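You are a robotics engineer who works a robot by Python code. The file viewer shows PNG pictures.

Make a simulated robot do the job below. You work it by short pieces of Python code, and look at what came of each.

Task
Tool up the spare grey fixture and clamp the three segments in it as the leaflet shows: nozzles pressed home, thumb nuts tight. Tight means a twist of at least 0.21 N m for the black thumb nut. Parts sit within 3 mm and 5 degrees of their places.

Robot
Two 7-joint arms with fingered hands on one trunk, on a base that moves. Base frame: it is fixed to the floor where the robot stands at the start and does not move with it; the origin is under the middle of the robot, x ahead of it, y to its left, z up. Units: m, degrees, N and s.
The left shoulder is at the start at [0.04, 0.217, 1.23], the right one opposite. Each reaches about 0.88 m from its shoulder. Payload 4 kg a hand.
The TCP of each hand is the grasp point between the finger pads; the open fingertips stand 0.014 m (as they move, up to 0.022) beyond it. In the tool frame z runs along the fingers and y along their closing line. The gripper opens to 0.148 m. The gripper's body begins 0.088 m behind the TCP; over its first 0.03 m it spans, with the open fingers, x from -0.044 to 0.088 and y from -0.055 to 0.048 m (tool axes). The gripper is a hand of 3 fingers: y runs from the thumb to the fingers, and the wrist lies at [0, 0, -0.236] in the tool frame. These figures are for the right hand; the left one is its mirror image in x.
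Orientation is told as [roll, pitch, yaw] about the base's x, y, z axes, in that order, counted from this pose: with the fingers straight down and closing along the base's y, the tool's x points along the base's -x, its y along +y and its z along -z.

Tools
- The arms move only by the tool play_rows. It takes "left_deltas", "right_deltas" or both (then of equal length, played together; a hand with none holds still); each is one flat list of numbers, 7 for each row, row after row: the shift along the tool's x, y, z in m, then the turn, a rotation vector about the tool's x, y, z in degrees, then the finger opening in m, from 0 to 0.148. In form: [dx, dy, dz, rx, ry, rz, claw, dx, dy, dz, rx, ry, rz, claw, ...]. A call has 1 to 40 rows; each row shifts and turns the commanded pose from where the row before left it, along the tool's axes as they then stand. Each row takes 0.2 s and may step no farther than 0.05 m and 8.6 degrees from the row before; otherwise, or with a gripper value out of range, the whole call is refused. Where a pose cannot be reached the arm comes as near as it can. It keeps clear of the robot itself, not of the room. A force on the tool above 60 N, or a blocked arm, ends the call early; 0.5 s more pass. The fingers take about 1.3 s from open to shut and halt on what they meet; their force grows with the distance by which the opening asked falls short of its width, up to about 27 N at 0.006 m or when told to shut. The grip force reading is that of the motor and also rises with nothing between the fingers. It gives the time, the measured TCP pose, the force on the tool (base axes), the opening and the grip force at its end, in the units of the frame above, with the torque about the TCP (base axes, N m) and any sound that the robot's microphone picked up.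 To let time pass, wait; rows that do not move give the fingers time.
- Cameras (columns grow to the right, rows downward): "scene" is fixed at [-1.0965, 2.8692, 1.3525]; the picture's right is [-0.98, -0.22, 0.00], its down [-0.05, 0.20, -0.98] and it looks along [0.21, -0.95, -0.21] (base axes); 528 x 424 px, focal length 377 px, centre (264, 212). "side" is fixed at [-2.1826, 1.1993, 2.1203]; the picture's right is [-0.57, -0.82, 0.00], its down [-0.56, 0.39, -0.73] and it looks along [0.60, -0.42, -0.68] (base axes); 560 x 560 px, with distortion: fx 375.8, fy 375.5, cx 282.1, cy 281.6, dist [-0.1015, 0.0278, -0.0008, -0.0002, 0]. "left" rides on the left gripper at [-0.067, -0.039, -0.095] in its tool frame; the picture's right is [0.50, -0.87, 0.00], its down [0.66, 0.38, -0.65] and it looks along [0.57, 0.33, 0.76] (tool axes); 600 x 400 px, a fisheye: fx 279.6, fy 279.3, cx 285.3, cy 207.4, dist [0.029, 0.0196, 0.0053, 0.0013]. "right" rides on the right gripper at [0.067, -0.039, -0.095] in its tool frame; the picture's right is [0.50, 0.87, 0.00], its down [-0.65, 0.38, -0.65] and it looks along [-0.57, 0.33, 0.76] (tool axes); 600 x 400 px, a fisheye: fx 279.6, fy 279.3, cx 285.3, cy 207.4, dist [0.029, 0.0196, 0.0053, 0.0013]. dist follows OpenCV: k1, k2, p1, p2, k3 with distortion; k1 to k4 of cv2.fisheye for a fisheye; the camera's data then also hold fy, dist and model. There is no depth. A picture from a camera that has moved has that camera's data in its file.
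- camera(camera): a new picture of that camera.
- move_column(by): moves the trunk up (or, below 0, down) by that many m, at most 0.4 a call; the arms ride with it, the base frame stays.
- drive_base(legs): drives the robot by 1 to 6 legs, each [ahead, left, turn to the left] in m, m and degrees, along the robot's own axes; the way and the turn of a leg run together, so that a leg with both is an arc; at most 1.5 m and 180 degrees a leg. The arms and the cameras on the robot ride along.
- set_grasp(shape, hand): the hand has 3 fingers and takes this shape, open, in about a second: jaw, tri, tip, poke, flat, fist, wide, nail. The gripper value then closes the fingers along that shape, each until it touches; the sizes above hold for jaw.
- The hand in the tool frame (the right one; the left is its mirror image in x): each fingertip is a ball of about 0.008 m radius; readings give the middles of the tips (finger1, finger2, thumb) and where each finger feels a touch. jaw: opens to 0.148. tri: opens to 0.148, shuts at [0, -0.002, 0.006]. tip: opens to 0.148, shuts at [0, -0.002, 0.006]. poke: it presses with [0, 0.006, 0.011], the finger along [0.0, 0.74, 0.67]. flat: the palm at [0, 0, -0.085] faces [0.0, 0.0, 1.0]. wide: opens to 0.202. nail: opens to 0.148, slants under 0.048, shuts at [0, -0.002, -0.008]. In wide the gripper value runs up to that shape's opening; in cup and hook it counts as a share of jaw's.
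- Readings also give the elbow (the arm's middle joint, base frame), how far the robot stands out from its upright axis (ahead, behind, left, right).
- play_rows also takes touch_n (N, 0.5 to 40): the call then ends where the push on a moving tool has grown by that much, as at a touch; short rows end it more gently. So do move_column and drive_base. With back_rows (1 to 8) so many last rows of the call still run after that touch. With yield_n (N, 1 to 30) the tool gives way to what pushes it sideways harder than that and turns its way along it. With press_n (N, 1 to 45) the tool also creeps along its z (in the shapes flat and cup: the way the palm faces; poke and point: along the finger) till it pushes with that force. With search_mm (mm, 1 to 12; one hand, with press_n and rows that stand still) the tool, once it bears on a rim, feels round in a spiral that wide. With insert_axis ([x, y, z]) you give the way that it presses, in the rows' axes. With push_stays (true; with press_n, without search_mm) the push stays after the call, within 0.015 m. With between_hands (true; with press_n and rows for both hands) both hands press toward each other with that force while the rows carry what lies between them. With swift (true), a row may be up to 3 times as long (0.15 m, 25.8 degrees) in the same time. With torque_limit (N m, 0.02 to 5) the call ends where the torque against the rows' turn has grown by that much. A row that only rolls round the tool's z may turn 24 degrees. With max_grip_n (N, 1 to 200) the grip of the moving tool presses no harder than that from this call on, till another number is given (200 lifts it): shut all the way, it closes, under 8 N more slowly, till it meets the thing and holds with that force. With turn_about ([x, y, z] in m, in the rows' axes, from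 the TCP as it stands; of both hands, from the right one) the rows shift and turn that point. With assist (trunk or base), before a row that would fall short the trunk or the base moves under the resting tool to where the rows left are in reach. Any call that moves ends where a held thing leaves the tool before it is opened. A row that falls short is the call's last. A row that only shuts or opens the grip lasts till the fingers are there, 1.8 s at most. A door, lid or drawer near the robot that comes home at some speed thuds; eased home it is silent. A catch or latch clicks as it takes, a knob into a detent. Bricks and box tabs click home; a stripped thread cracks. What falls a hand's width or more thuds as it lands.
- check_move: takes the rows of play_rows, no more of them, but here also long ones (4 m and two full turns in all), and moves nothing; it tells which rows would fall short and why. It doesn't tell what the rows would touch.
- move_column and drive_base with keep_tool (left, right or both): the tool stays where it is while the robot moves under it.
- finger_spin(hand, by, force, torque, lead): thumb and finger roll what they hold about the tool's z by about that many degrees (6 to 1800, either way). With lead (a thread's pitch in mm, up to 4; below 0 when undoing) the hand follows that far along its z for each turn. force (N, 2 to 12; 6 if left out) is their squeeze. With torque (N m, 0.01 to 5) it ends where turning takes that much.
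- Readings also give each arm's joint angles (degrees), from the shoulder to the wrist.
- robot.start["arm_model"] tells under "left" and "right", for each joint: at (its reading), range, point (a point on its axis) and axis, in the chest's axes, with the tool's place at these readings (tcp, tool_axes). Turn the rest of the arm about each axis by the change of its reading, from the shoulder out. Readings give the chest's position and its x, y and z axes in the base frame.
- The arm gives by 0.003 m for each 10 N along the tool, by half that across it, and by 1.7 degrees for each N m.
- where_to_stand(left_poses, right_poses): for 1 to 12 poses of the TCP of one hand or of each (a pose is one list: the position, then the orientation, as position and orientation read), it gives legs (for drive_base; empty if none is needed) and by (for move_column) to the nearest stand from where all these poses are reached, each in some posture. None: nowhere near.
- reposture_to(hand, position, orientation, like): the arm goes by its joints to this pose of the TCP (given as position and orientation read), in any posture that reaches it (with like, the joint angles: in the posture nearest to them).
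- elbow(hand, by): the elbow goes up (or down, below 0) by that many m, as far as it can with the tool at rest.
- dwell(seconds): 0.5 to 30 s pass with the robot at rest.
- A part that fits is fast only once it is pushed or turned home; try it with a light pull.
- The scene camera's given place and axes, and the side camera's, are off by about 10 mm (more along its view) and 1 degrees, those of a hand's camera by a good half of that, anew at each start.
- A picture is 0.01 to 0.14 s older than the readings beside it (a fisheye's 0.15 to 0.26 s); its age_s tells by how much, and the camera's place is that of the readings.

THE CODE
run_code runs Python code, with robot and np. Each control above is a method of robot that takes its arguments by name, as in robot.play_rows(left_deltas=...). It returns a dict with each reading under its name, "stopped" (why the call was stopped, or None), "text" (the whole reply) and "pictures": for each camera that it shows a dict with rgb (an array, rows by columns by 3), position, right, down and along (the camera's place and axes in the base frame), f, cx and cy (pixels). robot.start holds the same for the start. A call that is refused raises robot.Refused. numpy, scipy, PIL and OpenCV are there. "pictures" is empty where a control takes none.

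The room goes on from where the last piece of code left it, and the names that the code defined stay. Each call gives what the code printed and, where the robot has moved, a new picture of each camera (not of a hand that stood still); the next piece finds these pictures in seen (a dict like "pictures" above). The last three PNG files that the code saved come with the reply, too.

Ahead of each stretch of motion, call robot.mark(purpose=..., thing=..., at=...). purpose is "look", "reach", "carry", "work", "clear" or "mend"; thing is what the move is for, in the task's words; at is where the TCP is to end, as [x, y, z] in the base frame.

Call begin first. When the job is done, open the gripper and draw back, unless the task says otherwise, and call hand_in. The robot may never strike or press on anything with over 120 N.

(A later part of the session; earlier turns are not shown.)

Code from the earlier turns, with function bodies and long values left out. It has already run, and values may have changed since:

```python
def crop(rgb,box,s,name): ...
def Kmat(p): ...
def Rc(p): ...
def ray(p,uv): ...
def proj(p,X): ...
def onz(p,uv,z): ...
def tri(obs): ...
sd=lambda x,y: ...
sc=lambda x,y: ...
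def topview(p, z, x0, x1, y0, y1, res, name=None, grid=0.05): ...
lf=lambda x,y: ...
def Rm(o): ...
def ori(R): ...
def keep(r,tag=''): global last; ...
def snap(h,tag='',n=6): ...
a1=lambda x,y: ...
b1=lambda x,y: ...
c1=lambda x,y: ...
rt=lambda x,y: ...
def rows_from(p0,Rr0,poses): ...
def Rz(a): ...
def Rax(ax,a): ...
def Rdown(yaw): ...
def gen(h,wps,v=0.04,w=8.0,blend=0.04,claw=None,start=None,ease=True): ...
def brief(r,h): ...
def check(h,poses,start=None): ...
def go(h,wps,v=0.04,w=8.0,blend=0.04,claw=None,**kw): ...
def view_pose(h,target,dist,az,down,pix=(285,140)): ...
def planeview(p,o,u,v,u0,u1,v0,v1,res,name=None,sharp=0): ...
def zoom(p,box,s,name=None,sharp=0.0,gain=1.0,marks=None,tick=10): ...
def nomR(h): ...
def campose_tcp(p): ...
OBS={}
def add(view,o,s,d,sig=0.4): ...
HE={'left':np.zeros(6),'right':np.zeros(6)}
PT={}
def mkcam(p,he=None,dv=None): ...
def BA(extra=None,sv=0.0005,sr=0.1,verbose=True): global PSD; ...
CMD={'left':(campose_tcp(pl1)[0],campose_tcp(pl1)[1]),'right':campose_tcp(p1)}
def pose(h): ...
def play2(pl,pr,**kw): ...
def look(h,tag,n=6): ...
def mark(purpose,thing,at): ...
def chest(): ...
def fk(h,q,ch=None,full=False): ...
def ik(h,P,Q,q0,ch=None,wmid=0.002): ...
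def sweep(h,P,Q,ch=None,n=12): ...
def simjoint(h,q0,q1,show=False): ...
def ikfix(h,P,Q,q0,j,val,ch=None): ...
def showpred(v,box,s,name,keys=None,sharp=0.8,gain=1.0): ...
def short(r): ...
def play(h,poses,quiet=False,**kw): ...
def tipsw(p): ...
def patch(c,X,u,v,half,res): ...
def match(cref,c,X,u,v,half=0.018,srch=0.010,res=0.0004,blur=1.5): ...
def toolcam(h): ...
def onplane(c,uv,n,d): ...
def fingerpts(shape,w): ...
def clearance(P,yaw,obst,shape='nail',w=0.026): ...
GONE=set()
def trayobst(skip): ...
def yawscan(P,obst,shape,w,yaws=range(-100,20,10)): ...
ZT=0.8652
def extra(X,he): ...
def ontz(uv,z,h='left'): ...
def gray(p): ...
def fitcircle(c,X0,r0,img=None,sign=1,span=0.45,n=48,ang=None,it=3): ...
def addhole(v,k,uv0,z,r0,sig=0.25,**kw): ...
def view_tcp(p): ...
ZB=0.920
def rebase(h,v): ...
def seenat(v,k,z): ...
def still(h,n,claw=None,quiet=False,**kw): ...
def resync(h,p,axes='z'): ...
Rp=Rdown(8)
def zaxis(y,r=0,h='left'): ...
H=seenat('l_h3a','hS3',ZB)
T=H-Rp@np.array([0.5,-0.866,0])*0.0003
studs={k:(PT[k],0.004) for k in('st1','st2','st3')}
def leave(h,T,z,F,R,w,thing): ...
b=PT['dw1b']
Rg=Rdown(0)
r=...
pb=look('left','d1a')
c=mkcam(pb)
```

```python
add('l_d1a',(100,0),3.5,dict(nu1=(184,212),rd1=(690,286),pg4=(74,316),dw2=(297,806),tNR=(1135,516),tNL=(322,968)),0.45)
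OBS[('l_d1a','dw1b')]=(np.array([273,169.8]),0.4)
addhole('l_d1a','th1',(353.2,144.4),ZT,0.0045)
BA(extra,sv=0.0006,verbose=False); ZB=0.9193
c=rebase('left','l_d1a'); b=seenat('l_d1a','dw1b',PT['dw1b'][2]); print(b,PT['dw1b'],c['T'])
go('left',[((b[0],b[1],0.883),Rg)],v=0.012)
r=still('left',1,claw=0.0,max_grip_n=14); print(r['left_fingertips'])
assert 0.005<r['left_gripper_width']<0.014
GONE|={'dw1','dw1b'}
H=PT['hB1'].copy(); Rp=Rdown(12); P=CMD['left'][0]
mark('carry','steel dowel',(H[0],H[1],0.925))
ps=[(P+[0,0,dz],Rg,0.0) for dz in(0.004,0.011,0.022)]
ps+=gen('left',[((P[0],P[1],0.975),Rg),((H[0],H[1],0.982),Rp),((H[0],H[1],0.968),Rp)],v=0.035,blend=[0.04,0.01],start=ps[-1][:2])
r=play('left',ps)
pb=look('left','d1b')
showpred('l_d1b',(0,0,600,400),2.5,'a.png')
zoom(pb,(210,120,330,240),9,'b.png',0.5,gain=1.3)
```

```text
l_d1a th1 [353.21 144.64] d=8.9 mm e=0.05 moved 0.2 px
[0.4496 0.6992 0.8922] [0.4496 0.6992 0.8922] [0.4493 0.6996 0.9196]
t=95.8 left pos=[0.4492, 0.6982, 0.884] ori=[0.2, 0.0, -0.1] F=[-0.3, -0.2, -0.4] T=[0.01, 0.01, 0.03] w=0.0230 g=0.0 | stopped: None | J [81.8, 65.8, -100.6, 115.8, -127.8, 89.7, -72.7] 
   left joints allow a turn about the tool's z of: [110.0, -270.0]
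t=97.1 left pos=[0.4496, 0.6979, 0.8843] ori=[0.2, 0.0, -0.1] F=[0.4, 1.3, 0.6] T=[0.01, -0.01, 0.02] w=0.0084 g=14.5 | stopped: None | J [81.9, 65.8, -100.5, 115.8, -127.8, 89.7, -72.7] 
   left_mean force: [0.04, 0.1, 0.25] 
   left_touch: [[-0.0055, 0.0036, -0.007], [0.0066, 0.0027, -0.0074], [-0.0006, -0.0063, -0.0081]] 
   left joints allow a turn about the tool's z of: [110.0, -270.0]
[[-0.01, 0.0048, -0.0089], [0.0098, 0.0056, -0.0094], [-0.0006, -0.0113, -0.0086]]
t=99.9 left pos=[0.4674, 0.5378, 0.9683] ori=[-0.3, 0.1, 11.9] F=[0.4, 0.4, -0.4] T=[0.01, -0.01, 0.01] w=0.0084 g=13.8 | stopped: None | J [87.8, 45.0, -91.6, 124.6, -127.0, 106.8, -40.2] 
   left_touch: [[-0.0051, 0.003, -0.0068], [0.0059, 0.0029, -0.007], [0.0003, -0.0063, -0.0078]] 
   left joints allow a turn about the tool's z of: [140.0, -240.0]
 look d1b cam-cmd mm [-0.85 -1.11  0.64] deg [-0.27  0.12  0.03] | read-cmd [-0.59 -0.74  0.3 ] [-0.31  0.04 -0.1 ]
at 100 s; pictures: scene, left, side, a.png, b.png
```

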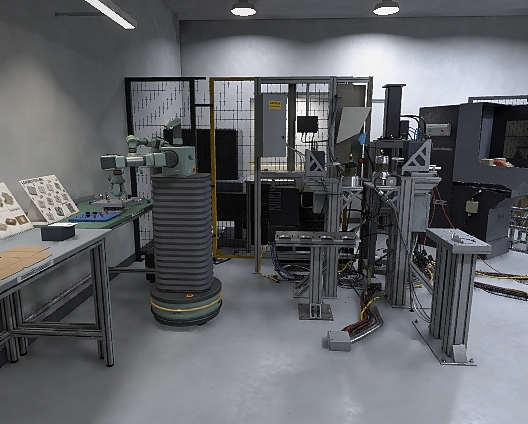

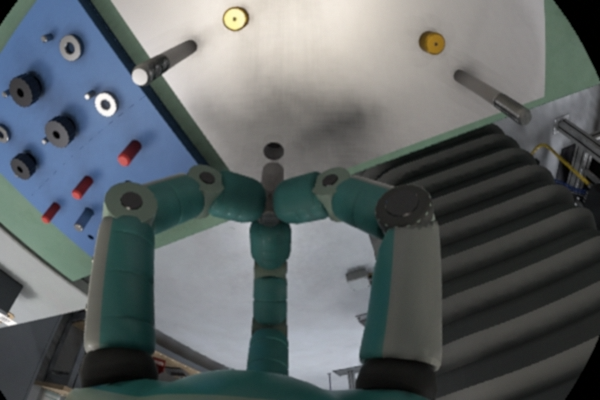

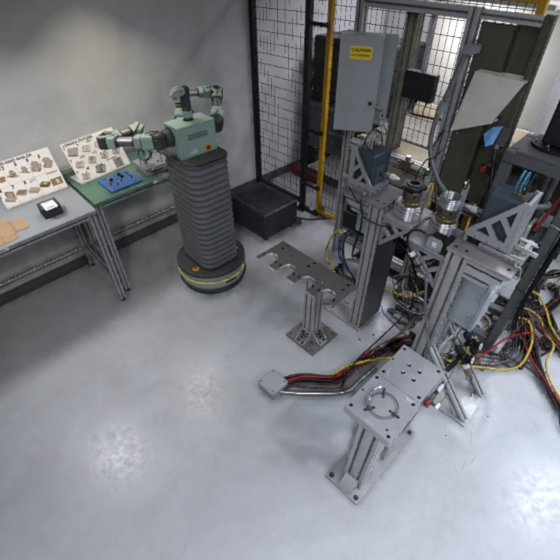

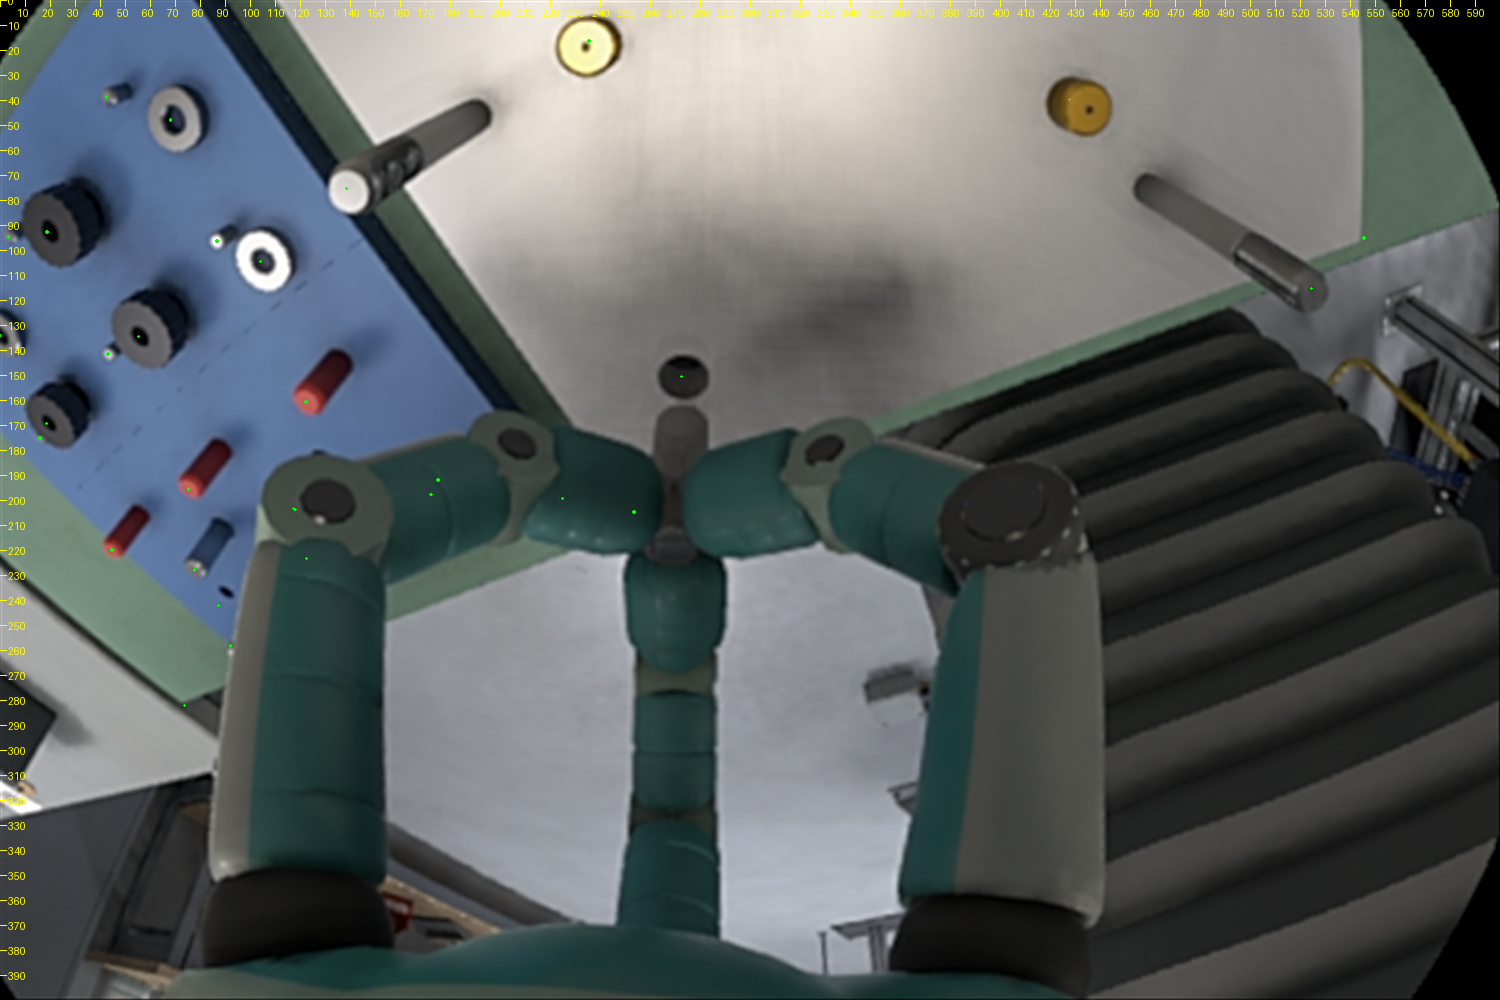

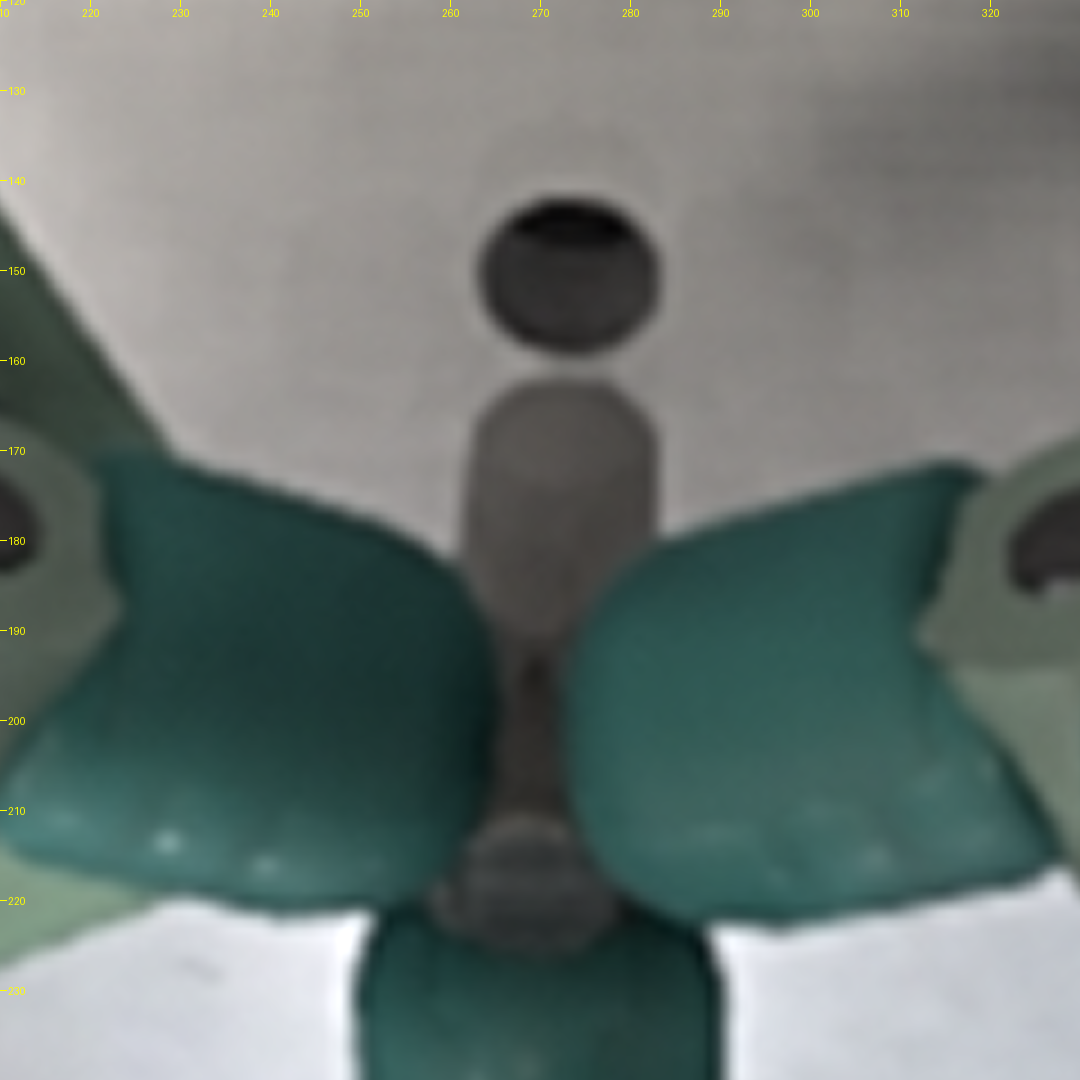

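```python
zt,ze=zaxis(218),zaxis(162,0.005); print(zt,ze,ze-zt,proj(toolcam('left'),[0,0,ze]))
addhole('l_d1b','hB1',(273.3,150.6),ZB,.0061,span=0.25)
add('l_d1b',(0,0),2.5,dict(bt1=(586,47),bt3=(1089,110),st1=(348,190),st3=(1311,289),pNR=(1362,238),wa1=(262,262),wa2=(172,119),nu1=(139,338),nu2=(48,232),nu3=(47,424),rd1=(308,402),rd2=(190,488),rd3=(112,550),pg1=(217,241),pg2=(109,98),pg4=(109,354)),0.5)
BA(extra,sv=0.0006,verbose=False)
c=rebase('left','l_d1b'); H=seenat('l_d1b','hB1',ZB); print(H,PT['hB1'],c['T'],HE['left'],PT['bt1'])
T=H.copy()
mark('work','steel dowel',(T[0],T[1],0.925))
go('left',[((T[0],T[1],ZB+ze+0.004),Rp)],v=0.010,quiet=True)
r=go('left',[((T[0],T[1],ZB+ze-0.016),Rp)],v=0.002,touch_n=3)
pb=look('left','d1c'); c=mkcam(pb)
zoom(pb,(210,120,330,240),9,'a.png',0.5,gain=1.8,marks=[proj(c,c['T']),proj(c,H)])
```

```text
-0.010465154091850176 0.028200490206434684 0.03866564429828486 [272.6062 169.6603]
l_d1b hB1 [273.25 150.96] d=12.3 mm e=0.04 moved 0.4 px
[0.4678 0.5385 0.9193] [0.4679 0.5385 0.9193] [0.4678 0.5382 0.9685] [-0.0035 -0.0095 -0.0054 -0.0093  0.0037 -0.0124] [0.5474 0.5308 0.9273]
t=103.5 left pos=[0.4678, 0.5383, 0.9319] ori=[-0.3, 0.1, 11.9] F=[-0.5, 1.2, 1.4] T=[0.01, -0.02, -0.05] w=0.0084 g=14.3 | stopped: None | J [83.7, 44.7, -93.4, 123.6, -130.6, 103.4, -39.0] 
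   left_touch: [[-0.0051, 0.0028, -0.0065], [0.0064, 0.0026, -0.0062], [0.0002, -0.0056, -0.0076]] 
   left joints allow a turn about the tool's z of: [150.0, -240.0]
 look d1c cam-cmd mm [ 0.23 -0.99  1.53] deg [-0.28  0.19 -0.07] | read-cmd [-0.04 -0.15  0.4 ] [-0.31  0.04 -0.1 ]
at 104 s; pictures: scene, left, side, a.png
```

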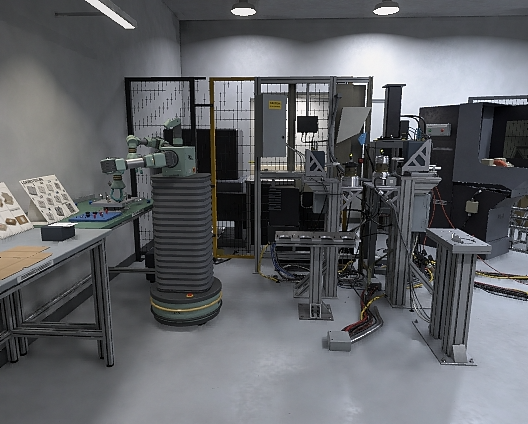

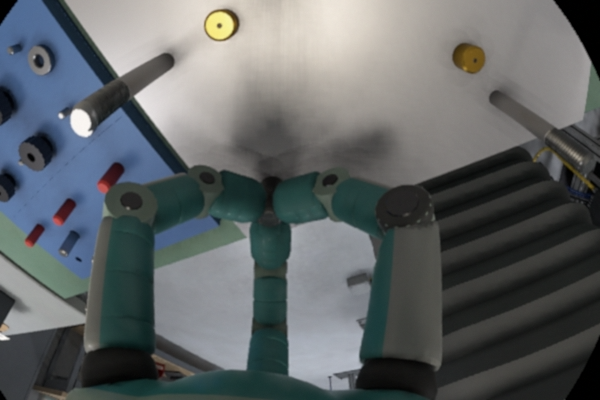

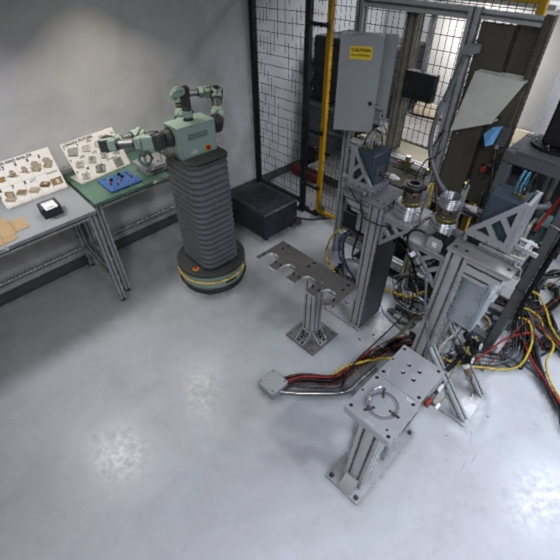

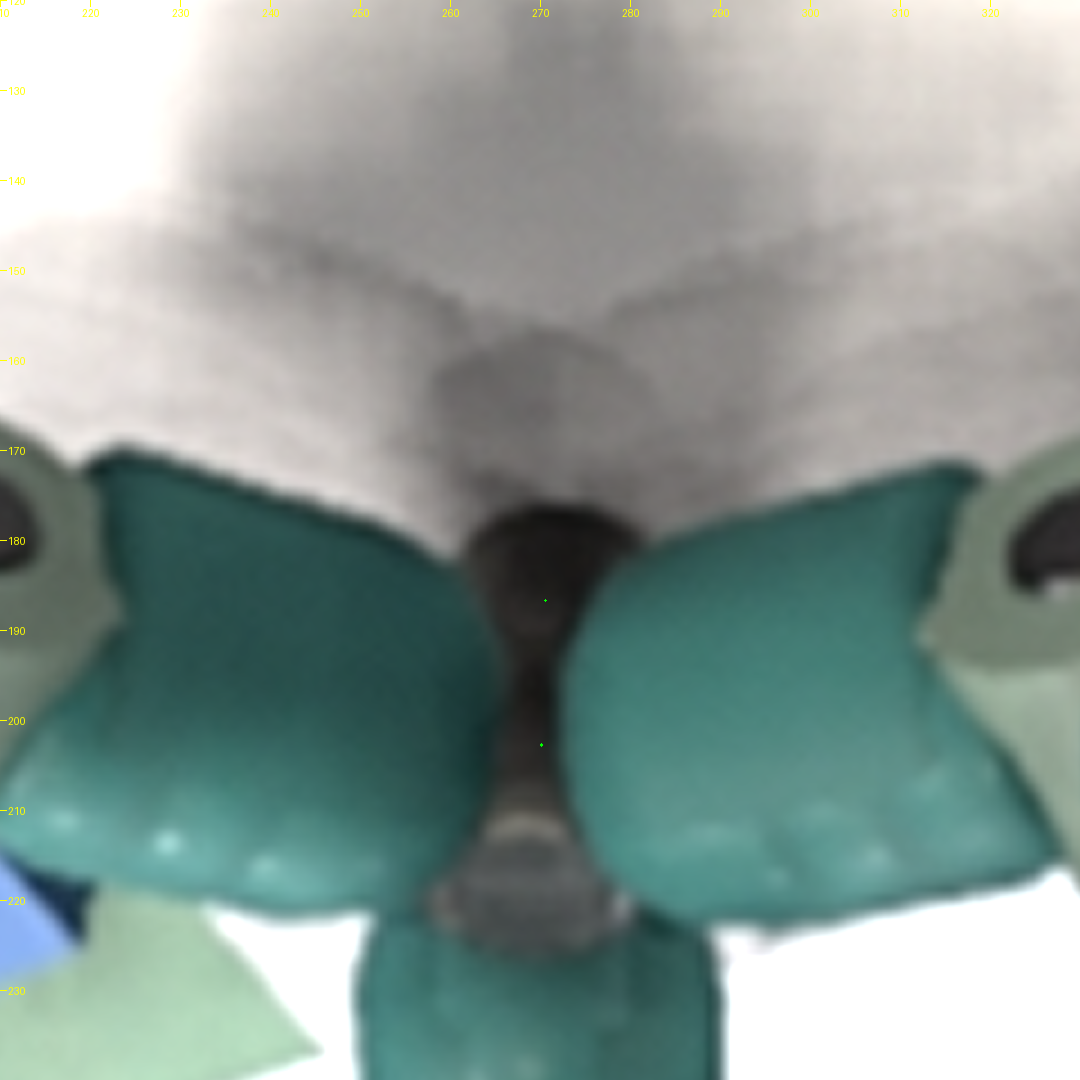

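```python
r=still('left',10,press_n=18,max_grip_n=22); print(r['left_fingertips'])
pb=look('left','d1d'); c=mkcam(pb)
zoom(pb,(210,120,330,240),9,'a.png',0.5,gain=1.8,marks=[proj(c,c['T']),proj(c,H)])
```

```text
t=105.7 left pos=[0.4692, 0.539, 0.9307] ori=[0.2, -0.3, 12.1] F=[-3.8, 2.7, 18.5] T=[0.02, 0.01, -0.07] w=0.0097 g=21.3 | stopped: None | J [83.6, 44.4, -93.8, 123.2, -131.2, 103.5, -39.0] 
   left_mean force: [-2.83, 2.29, 15.02] 
   left_touch: [[-0.0036, 0.0044, -0.0048], [0.0056, 0.003, -0.0042], [0.0014, -0.0062, -0.0066]] 
   left joints allow a turn about the tool's z of: [150.0, -240.0]
[[-0.0091, 0.0059, -0.0093], [0.0108, 0.0057, -0.0099], [0.0001, -0.0111, -0.0098]]
 look d1d cam-cmd mm [ 2.    0.99 -0.09] deg [ 0.22 -0.22 -0.05] | read-cmd [1.36 0.55 0.  ] [ 0.26 -0.25  0.1 ]
at 106 s; pictures: scene, side, a.png
```

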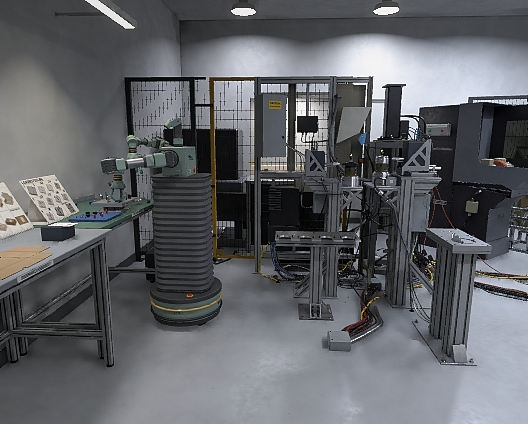

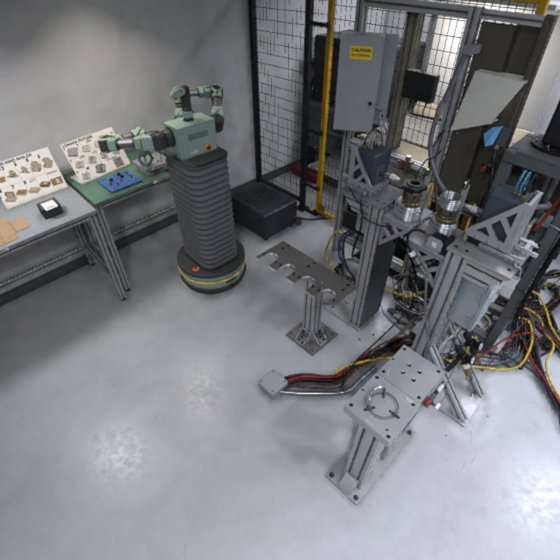

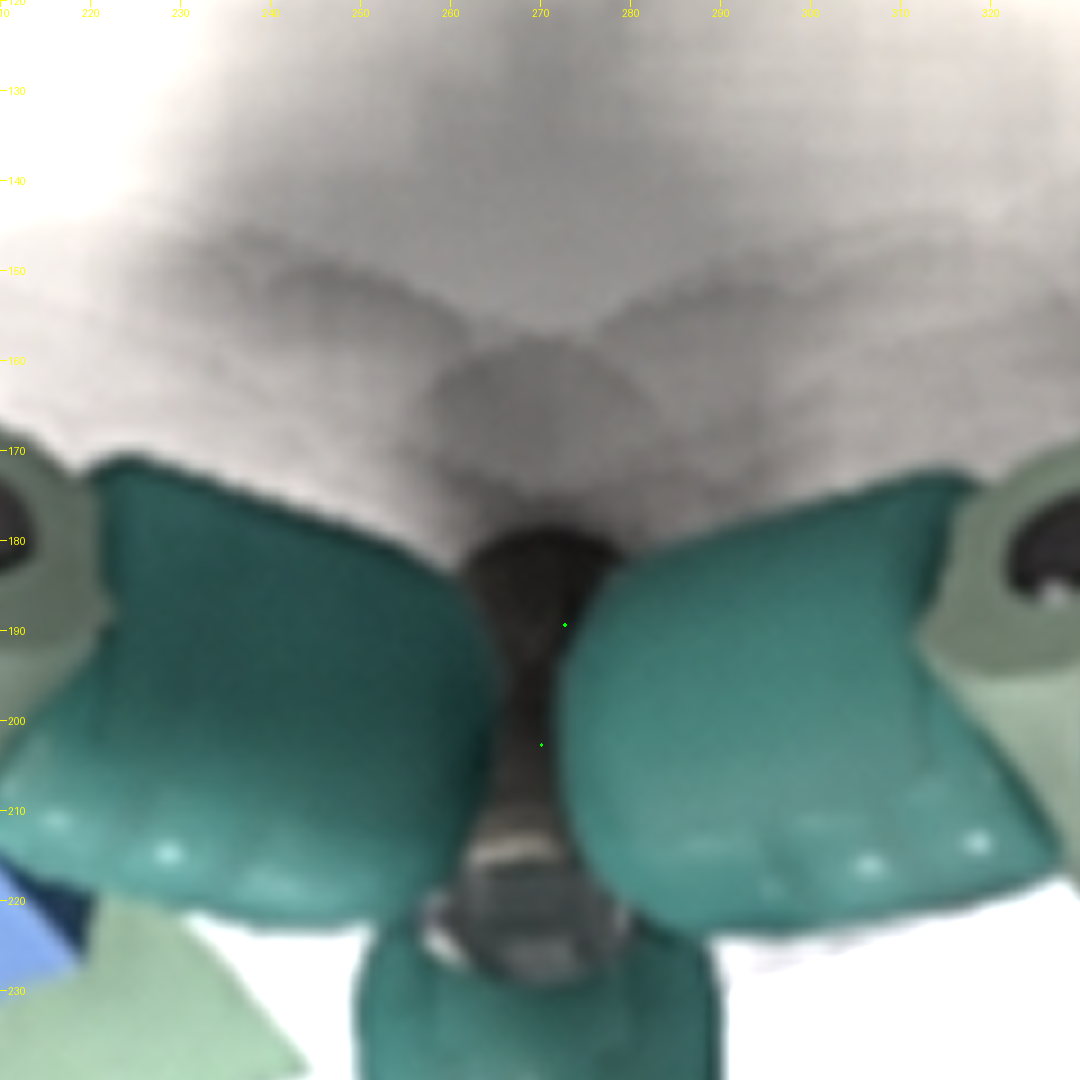

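```python
leave('left',T,0.9307,18,Rp,0.024,'steel dowel')
b=PT['dw2']; Rg=Rdown(0)
mark('reach','steel dowel',(b[0],b[1],0.884))
r=go('left',[((T[0],T[1],0.965),Rp,0.024),((b[0],b[1],0.955),Rg),((b[0],b[1],0.918),Rg)],v=0.04,blend=[0.012,0.03],claw=0.024)
pb=look('left','d2a'); resync('left',pb)
showpred('l_d2a',(100,0,500,280),3.5,'a.png')
```

```text
t=110.2 left pos=[0.437, 0.779, 0.9207] ori=[-0.3, 0.0, -0.1] F=[-0.1, -0.2, 0.5] T=[-0.03, 0.01, 0.0] w=0.0230 g=0.1 | stopped: None | J [86.9, 74.8, -99.3, 109.9, -123.1, 93.8, -90.5] 
   left joints allow a turn about the tool's z of: [80.0, -270.0]
 look d2a cam-cmd mm [-0.11 -0.24  1.92] deg [-0.3   0.02  0.02] | read-cmd [-0.57  0.88  2.7 ] [-0.3  0.  -0.1]
at 110 s; pictures: scene, left, side, a.png
```

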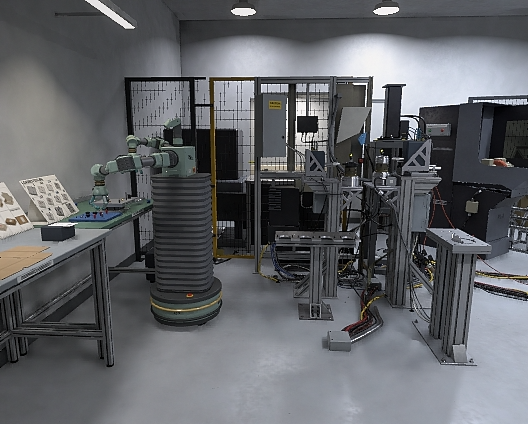

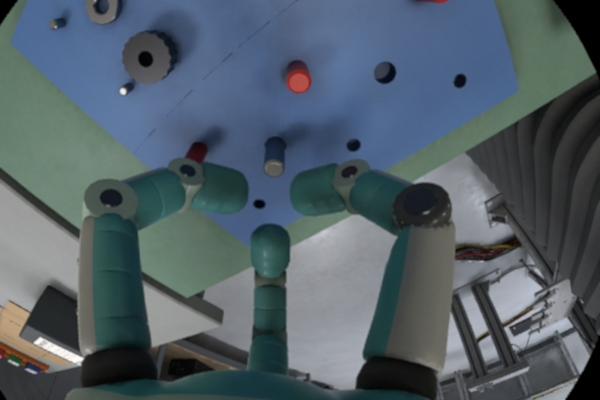

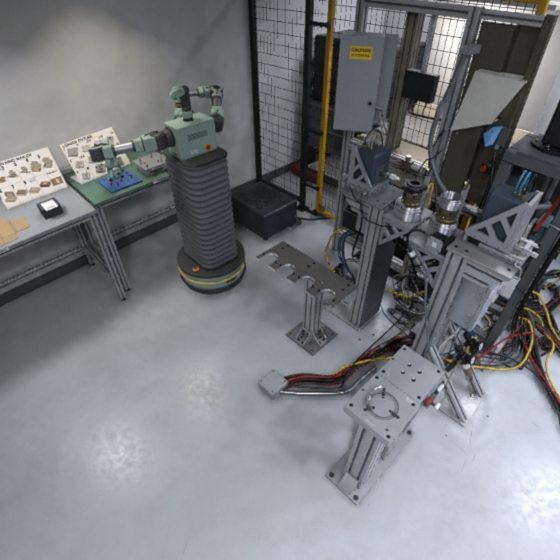

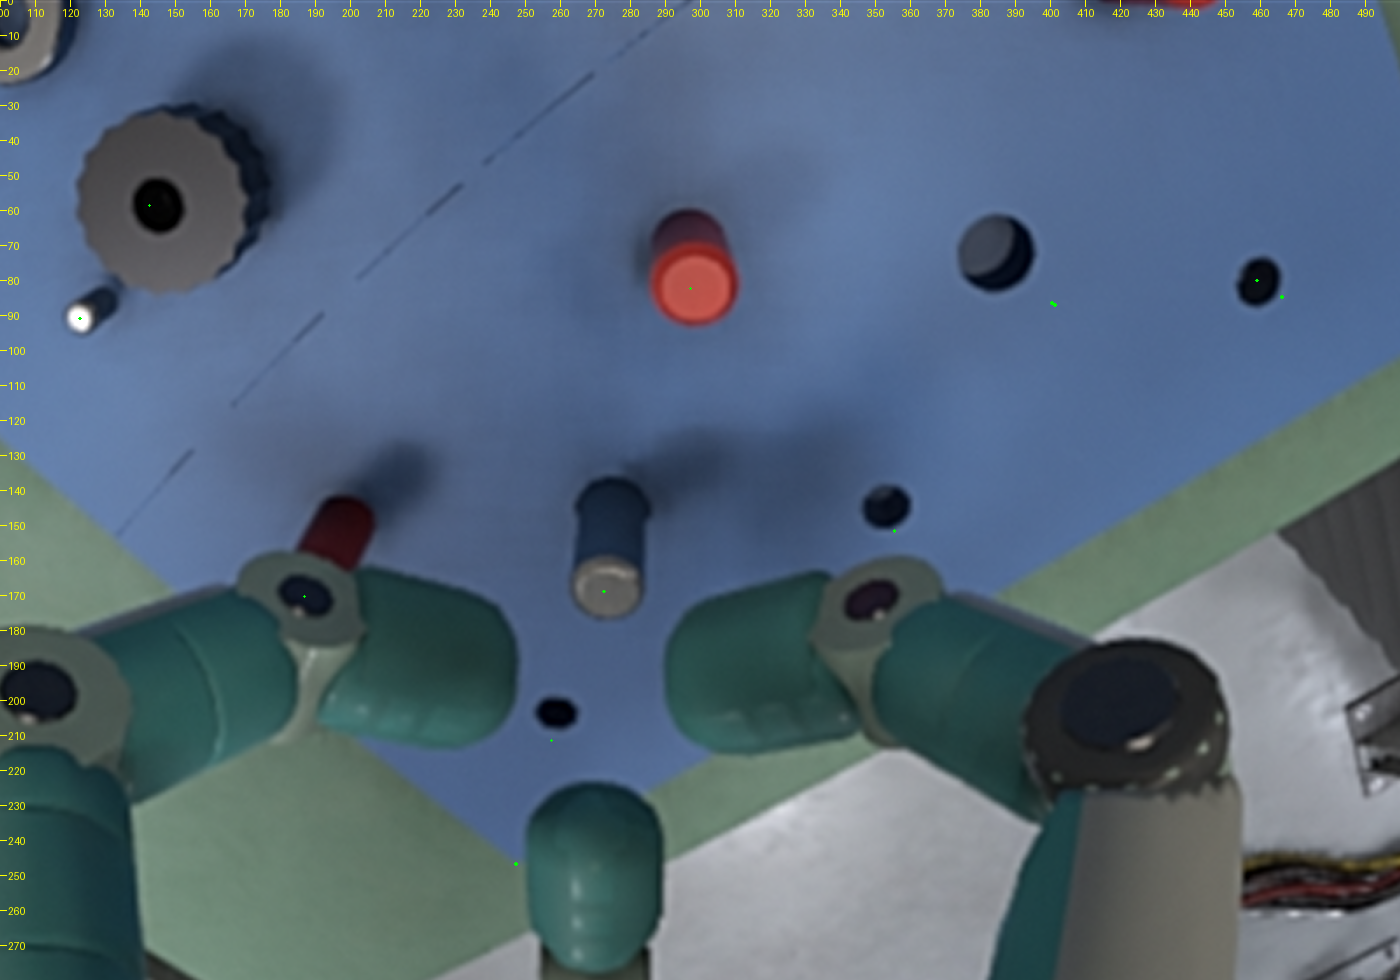

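```python
add('l_d2a',(100,0),3.5,dict(nu3=(158,205),rd2=(694,289),pg6=(79,319),dw2=(607,592)),0.4)
addhole('l_d2a','th1',(459.6,80.5),ZT,0.0045)
for v,k,uv in(('l_d2a','th2',(353.3,144.8)),('l_d2a','th3',(259,203.6)),('l_d1a','th2',(258.4,203.5)),('l_b3a','th2',(404.4,101.4)),('l_d1a','th3',(192,246.2))): addhole(v,k,uv,ZT,0.0045)
BA(extra,sv=0.0006,verbose=False)
c=rebase('left','l_d2a'); b=seenat('l_d2a','dw2',0.892); print(b,PT['dw2'],c['T'])
go('left',[((b[0],b[1],0.8835),Rg)],v=0.012)
r=still('left',1,claw=0.0,max_grip_n=14)
assert 0.005<r['left_gripper_width']<0.014
GONE|={'dw2'}
H=PT['hB2'].copy(); Rp=Rdown(12); P=CMD['left'][0]
mark('carry','steel dowel',(H[0],H[1],0.931))
ps=[(P+[0,0,dz],Rg,0.0) for dz in(0.004,0.011,0.022)]
ps+=gen('left',[((P[0],P[1],0.96),Rg),((0.50,0.66,1.024),Rg),((H[0],H[1],1.024),Rp),((H[0],H[1],0.968),Rp)],v=0.04,blend=[0.03,0.05,0.018],start=ps[-1][:2])
check('left',ps)
r=play('left',ps)
pb=look('left','d2b')
showpred('l_d2b',(0,0,600,400),2.5,'a.png')
zoom(pb,(210,120,330,240),9,'b.png',0.5,gain=1.3)
```

```text
l_d2a th1 [459.59  80.55] d=8.8 mm e=0.07 moved 0.1 px
l_d2a th2 [353.19 144.81] d=8.9 mm e=0.04 moved 0.1 px
l_d2a th3 [258.92 203.71] d=8.4 mm e=0.06 moved 0.1 px
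l_d1a th2 [258.36 203.7 ] d=8.4 mm e=0.05 moved 0.2 px
l_b3a th2 [404.18 101.55] d=9.0 mm e=0.04 moved 0.3 px
l_d1a th3 [191.83 246.21] d=8.2 mm e=0.10 moved 0.2 px
[0.4375 0.7781 0.892 ] [0.4375 0.7781 0.8919] [0.4375 0.7787 0.9204]
t=111.6 left pos=[0.4373, 0.7787, 0.8844] ori=[-0.3, 0.0, -0.1] F=[0.5, -1.0, -0.1] T=[0.0, -0.01, -0.02] w=0.0230 g=0.1 | stopped: None | J [81.7, 73.5, -99.9, 108.1, -123.6, 87.5, -87.6] 
   left joints allow a turn about the tool's z of: [90.0, -270.0]
t=112.8 left pos=[0.4373, 0.779, 0.8841] ori=[-0.3, 0.0, -0.1] F=[0.4, 0.3, 0.0] T=[-0.01, -0.02, -0.03] w=0.0085 g=13.5 | stopped: None | J [81.7, 73.5, -99.9, 108.1, -123.6, 87.5, -87.6] 
   left_mean force: [-0.19, 0.22, 0.09] 
   left_touch: [[-0.0051, 0.0035, -0.0068], [0.0043, 0.0022, -0.0073], [0.0004, -0.0063, -0.0079]] 
   left joints allow a turn about the tool's z of: [90.0, -270.0]
every row is in reach
left fingertips at the last pose, as now bent (base frame): [[0.655, 0.416, 0.977], [0.635, 0.412, 0.977], [0.648, 0.398, 0.977]]
t=117.6 left pos=[0.6464, 0.409, 0.9681] ori=[-0.1, -0.2, 12.0] F=[0.2, -0.3, 0.1] T=[0.03, 0.01, 0.0] w=0.0084 g=14.4 | stopped: None | J [89.3, 12.8, -92.8, 75.8, -123.2, 104.6, -55.7] 
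   left_touch: [[-0.0047, 0.0028, -0.0067], [0.0055, 0.003, -0.0076], [0.0004, -0.0053, -0.0085]] 
   left joints allow a turn about the tool's z of: [120.0, -250.0]
 look d2b cam-cmd mm [-0.08  0.09 -0.46] deg [-0.28 -0.19  0.03] | read-cmd [ 0.66 -0.33  0.1 ] [-0.06 -0.22 -0.  ]
at 118 s; pictures: scene, left, side, a.png, b.png
```

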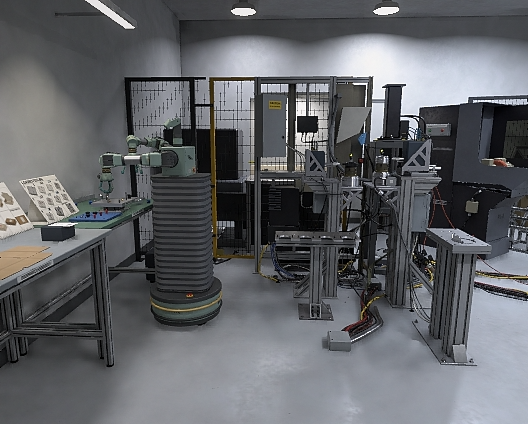

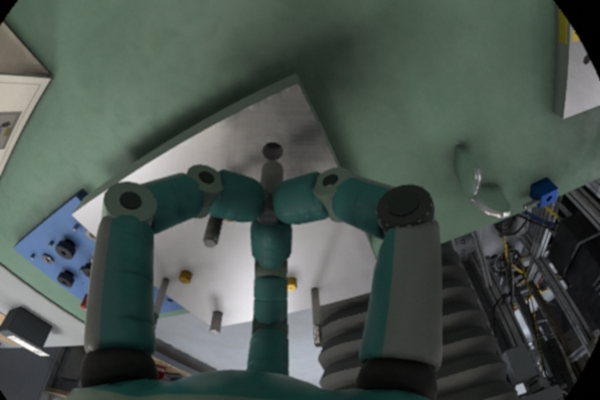

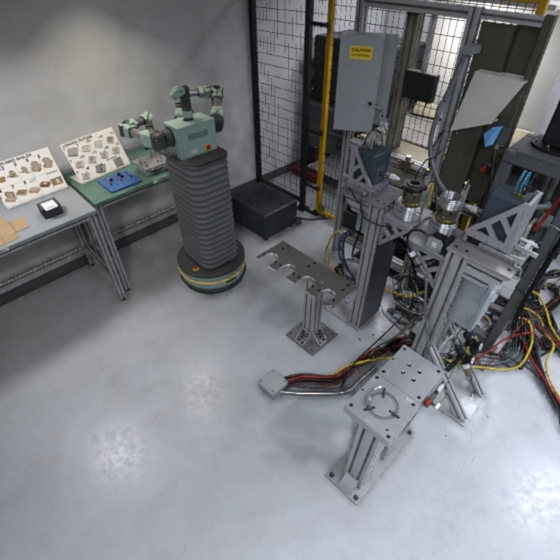

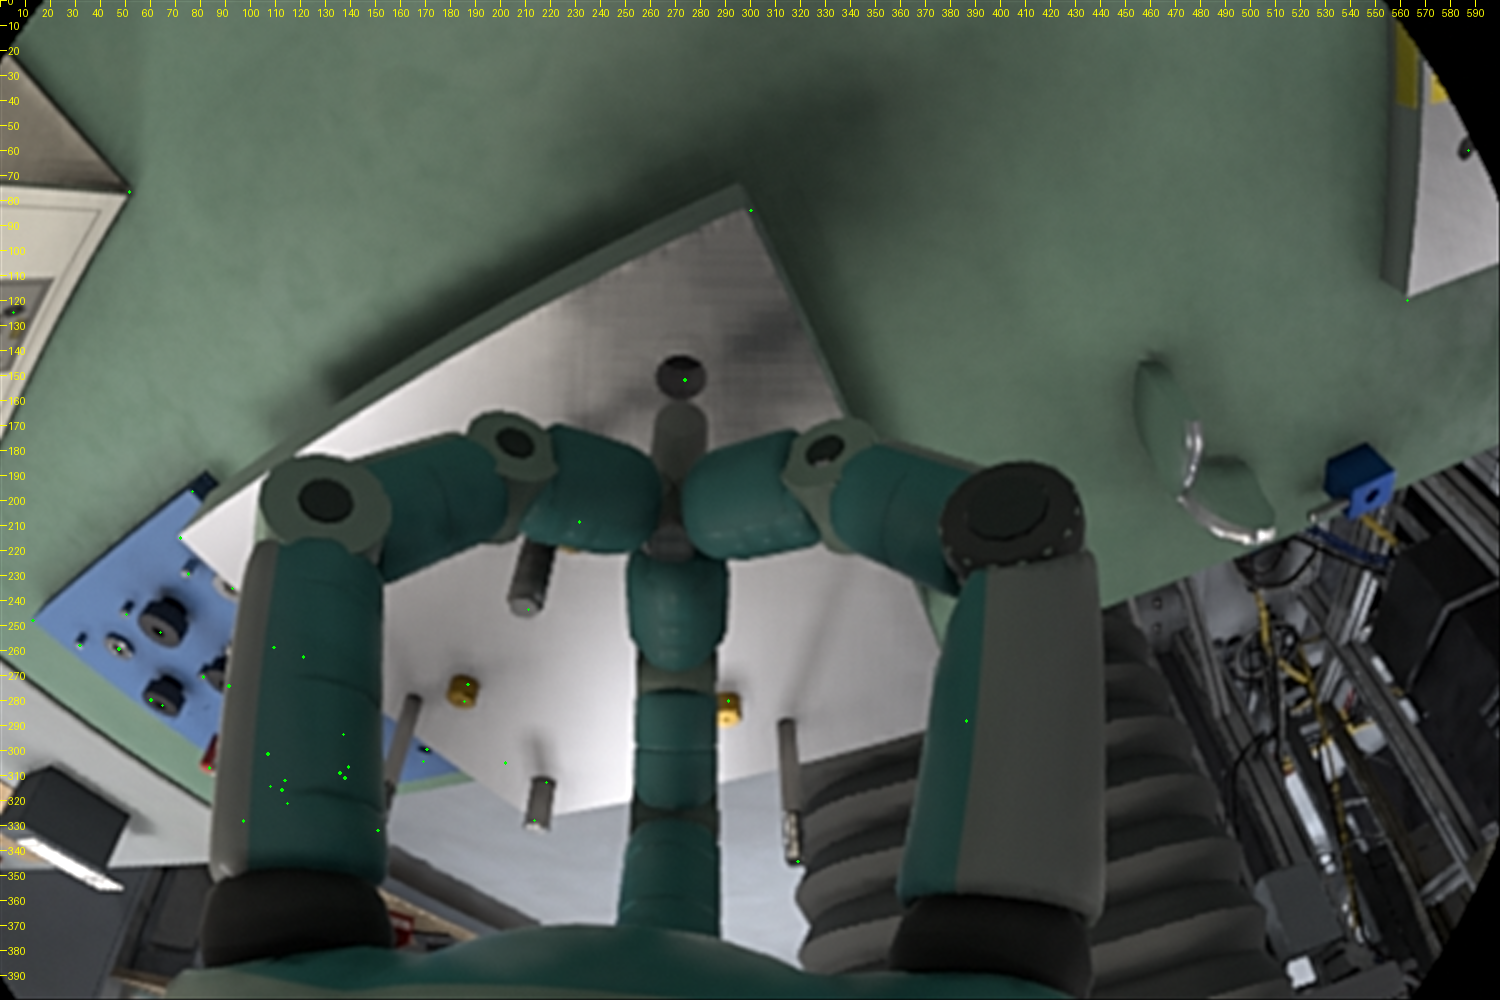

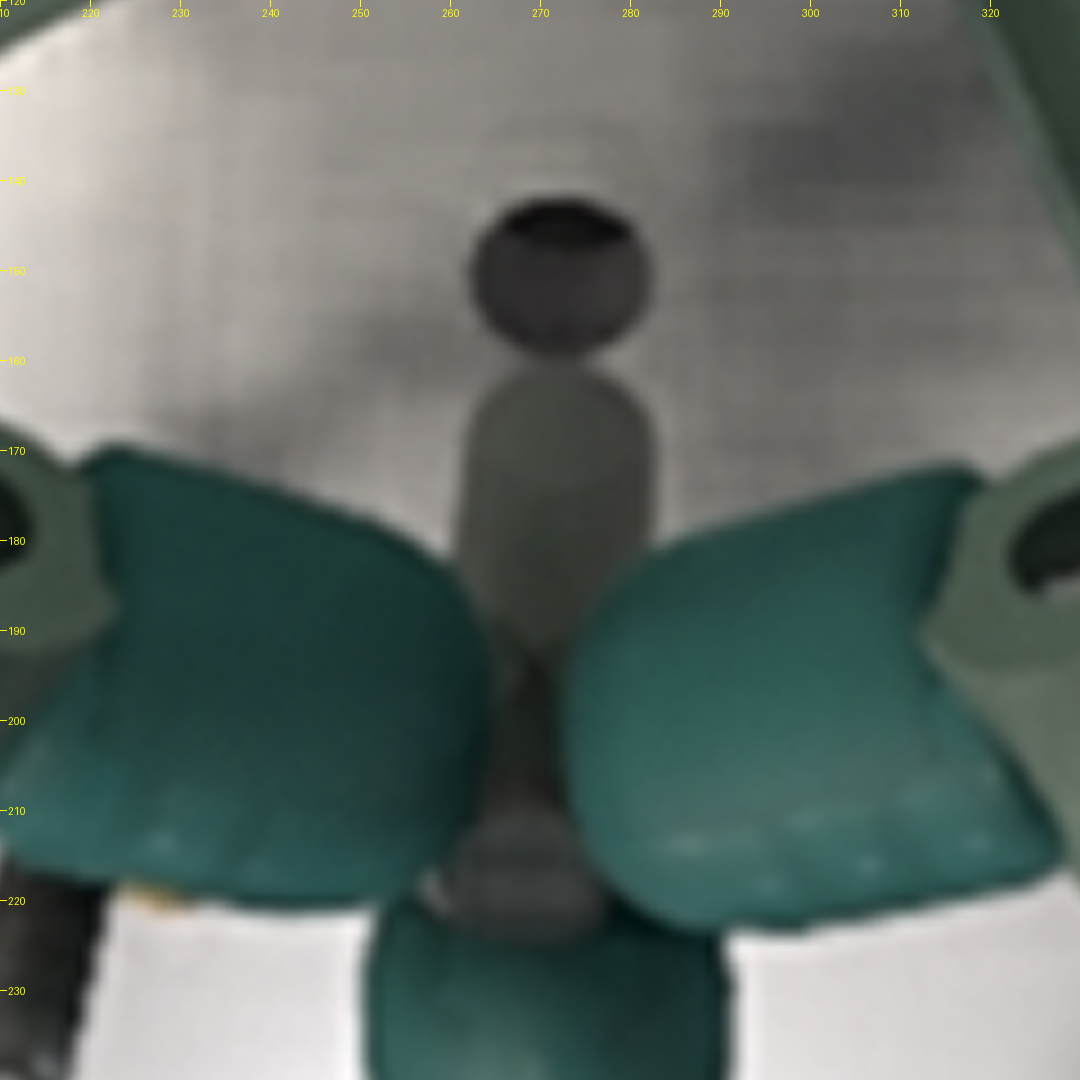

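```python
zt,ze=zaxis(217),zaxis(160.6,0.005); print(zt,ze,ze-zt)
addhole('l_d2b','hB2',(272.2,150.7),ZB,.0061,span=0.2,ang=(-150+12,90+12))
add('l_d2b',(0,0),2.5,dict(bt1=(462,700),st2=(525,607),st3=(794,861),pFR=(749,210),pFL=(179,538),tFL=(33,620),nu2=(160,632),nu3=(162,705),wa3=(119,649),cNL=(1406,298),LBR=(131,193),nz1=(1373,496),dt1=(538,827)),0.6)
BA(extra,sv=0.0006,verbose=False)
c=rebase('left','l_d2b'); H=seenat('l_d2b','hB2',ZB); print(H,PT['hB2'],c['T'],HE['left'])
T=H+Rp@np.array([0.5,-0.866,0])*0.0002
mark('work','steel dowel',(T[0],T[1],0.931))
go('left',[((T[0],T[1],ZB+ze+0.004),Rp)],v=0.010,quiet=True)
r=go('left',[((T[0],T[1],ZB+ze-0.016),Rp)],v=0.003,touch_n=3)
if r['left_position'][2]<ZB+ze-0.010:
    CMD['left']=(np.array([T[0],T[1],r['left_position'][2]]),Rp)
    r=still('left',6,press_n=12)
pb=look('left','d2c'); c=mkcam(pb)
zoom(pb,(210,120,330,240),9,'a.png',0.5,gain=1.8,marks=[proj(c,c['T']),proj(c,H)])
```

```text
-0.00978269656606924 0.029716192163081703 0.039498888729150944
l_d2b hB2 [272.27 150.96] d=12.4 mm e=0.03 moved 0.3 px
[0.6461 0.4095 0.9193] [0.6459 0.4095 0.9192] [0.6455 0.4086 0.9682] [-0.0036 -0.0094 -0.0054 -0.0092  0.0037 -0.0131]
t=120.5 left pos=[0.6474, 0.4098, 0.9329] ori=[-0.1, -0.1, 12.0] F=[-1.7, 0.7, 2.4] T=[0.0, 0.04, -0.01] w=0.0084 g=14.4 | stopped: None | J [86.1, 12.4, -92.9, 74.6, -124.9, 102.5, -55.4] 
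   left_touch: [[-0.0045, 0.0033, -0.0067], [0.0051, 0.0031, -0.0059], [-0.0002, -0.006, -0.0083]] 
   left joints allow a turn about the tool's z of: [120.0, -250.0]
t=121.8 left pos=[0.6469, 0.4091, 0.9327] ori=[-0.2, -0.3, 12.0] F=[-3.0, -1.2, 10.9] T=[0.02, 0.0, -0.04] w=0.0095 g=14.0 | stopped: None | J [85.9, 12.4, -92.9, 74.4, -125.0, 102.2, -55.4] 
   left_mean force: [-1.94, -0.72, 8.84] 
   left_touch: [[-0.0044, 0.0031, -0.0053], [0.005, 0.0022, -0.0055], [-0.0004, -0.0061, -0.0065]] 
   left joints allow a turn about the tool's z of: [120.0, -250.0]
 look d2c cam-cmd mm [ 0.44 -0.09 -0.73] deg [-0.26 -0.33  0.1 ] | read-cmd [ 0.89 -0.25  0.  ] [-0.13 -0.34 -0.  ]
at 122 s; pictures: scene, left, side, a.png
```

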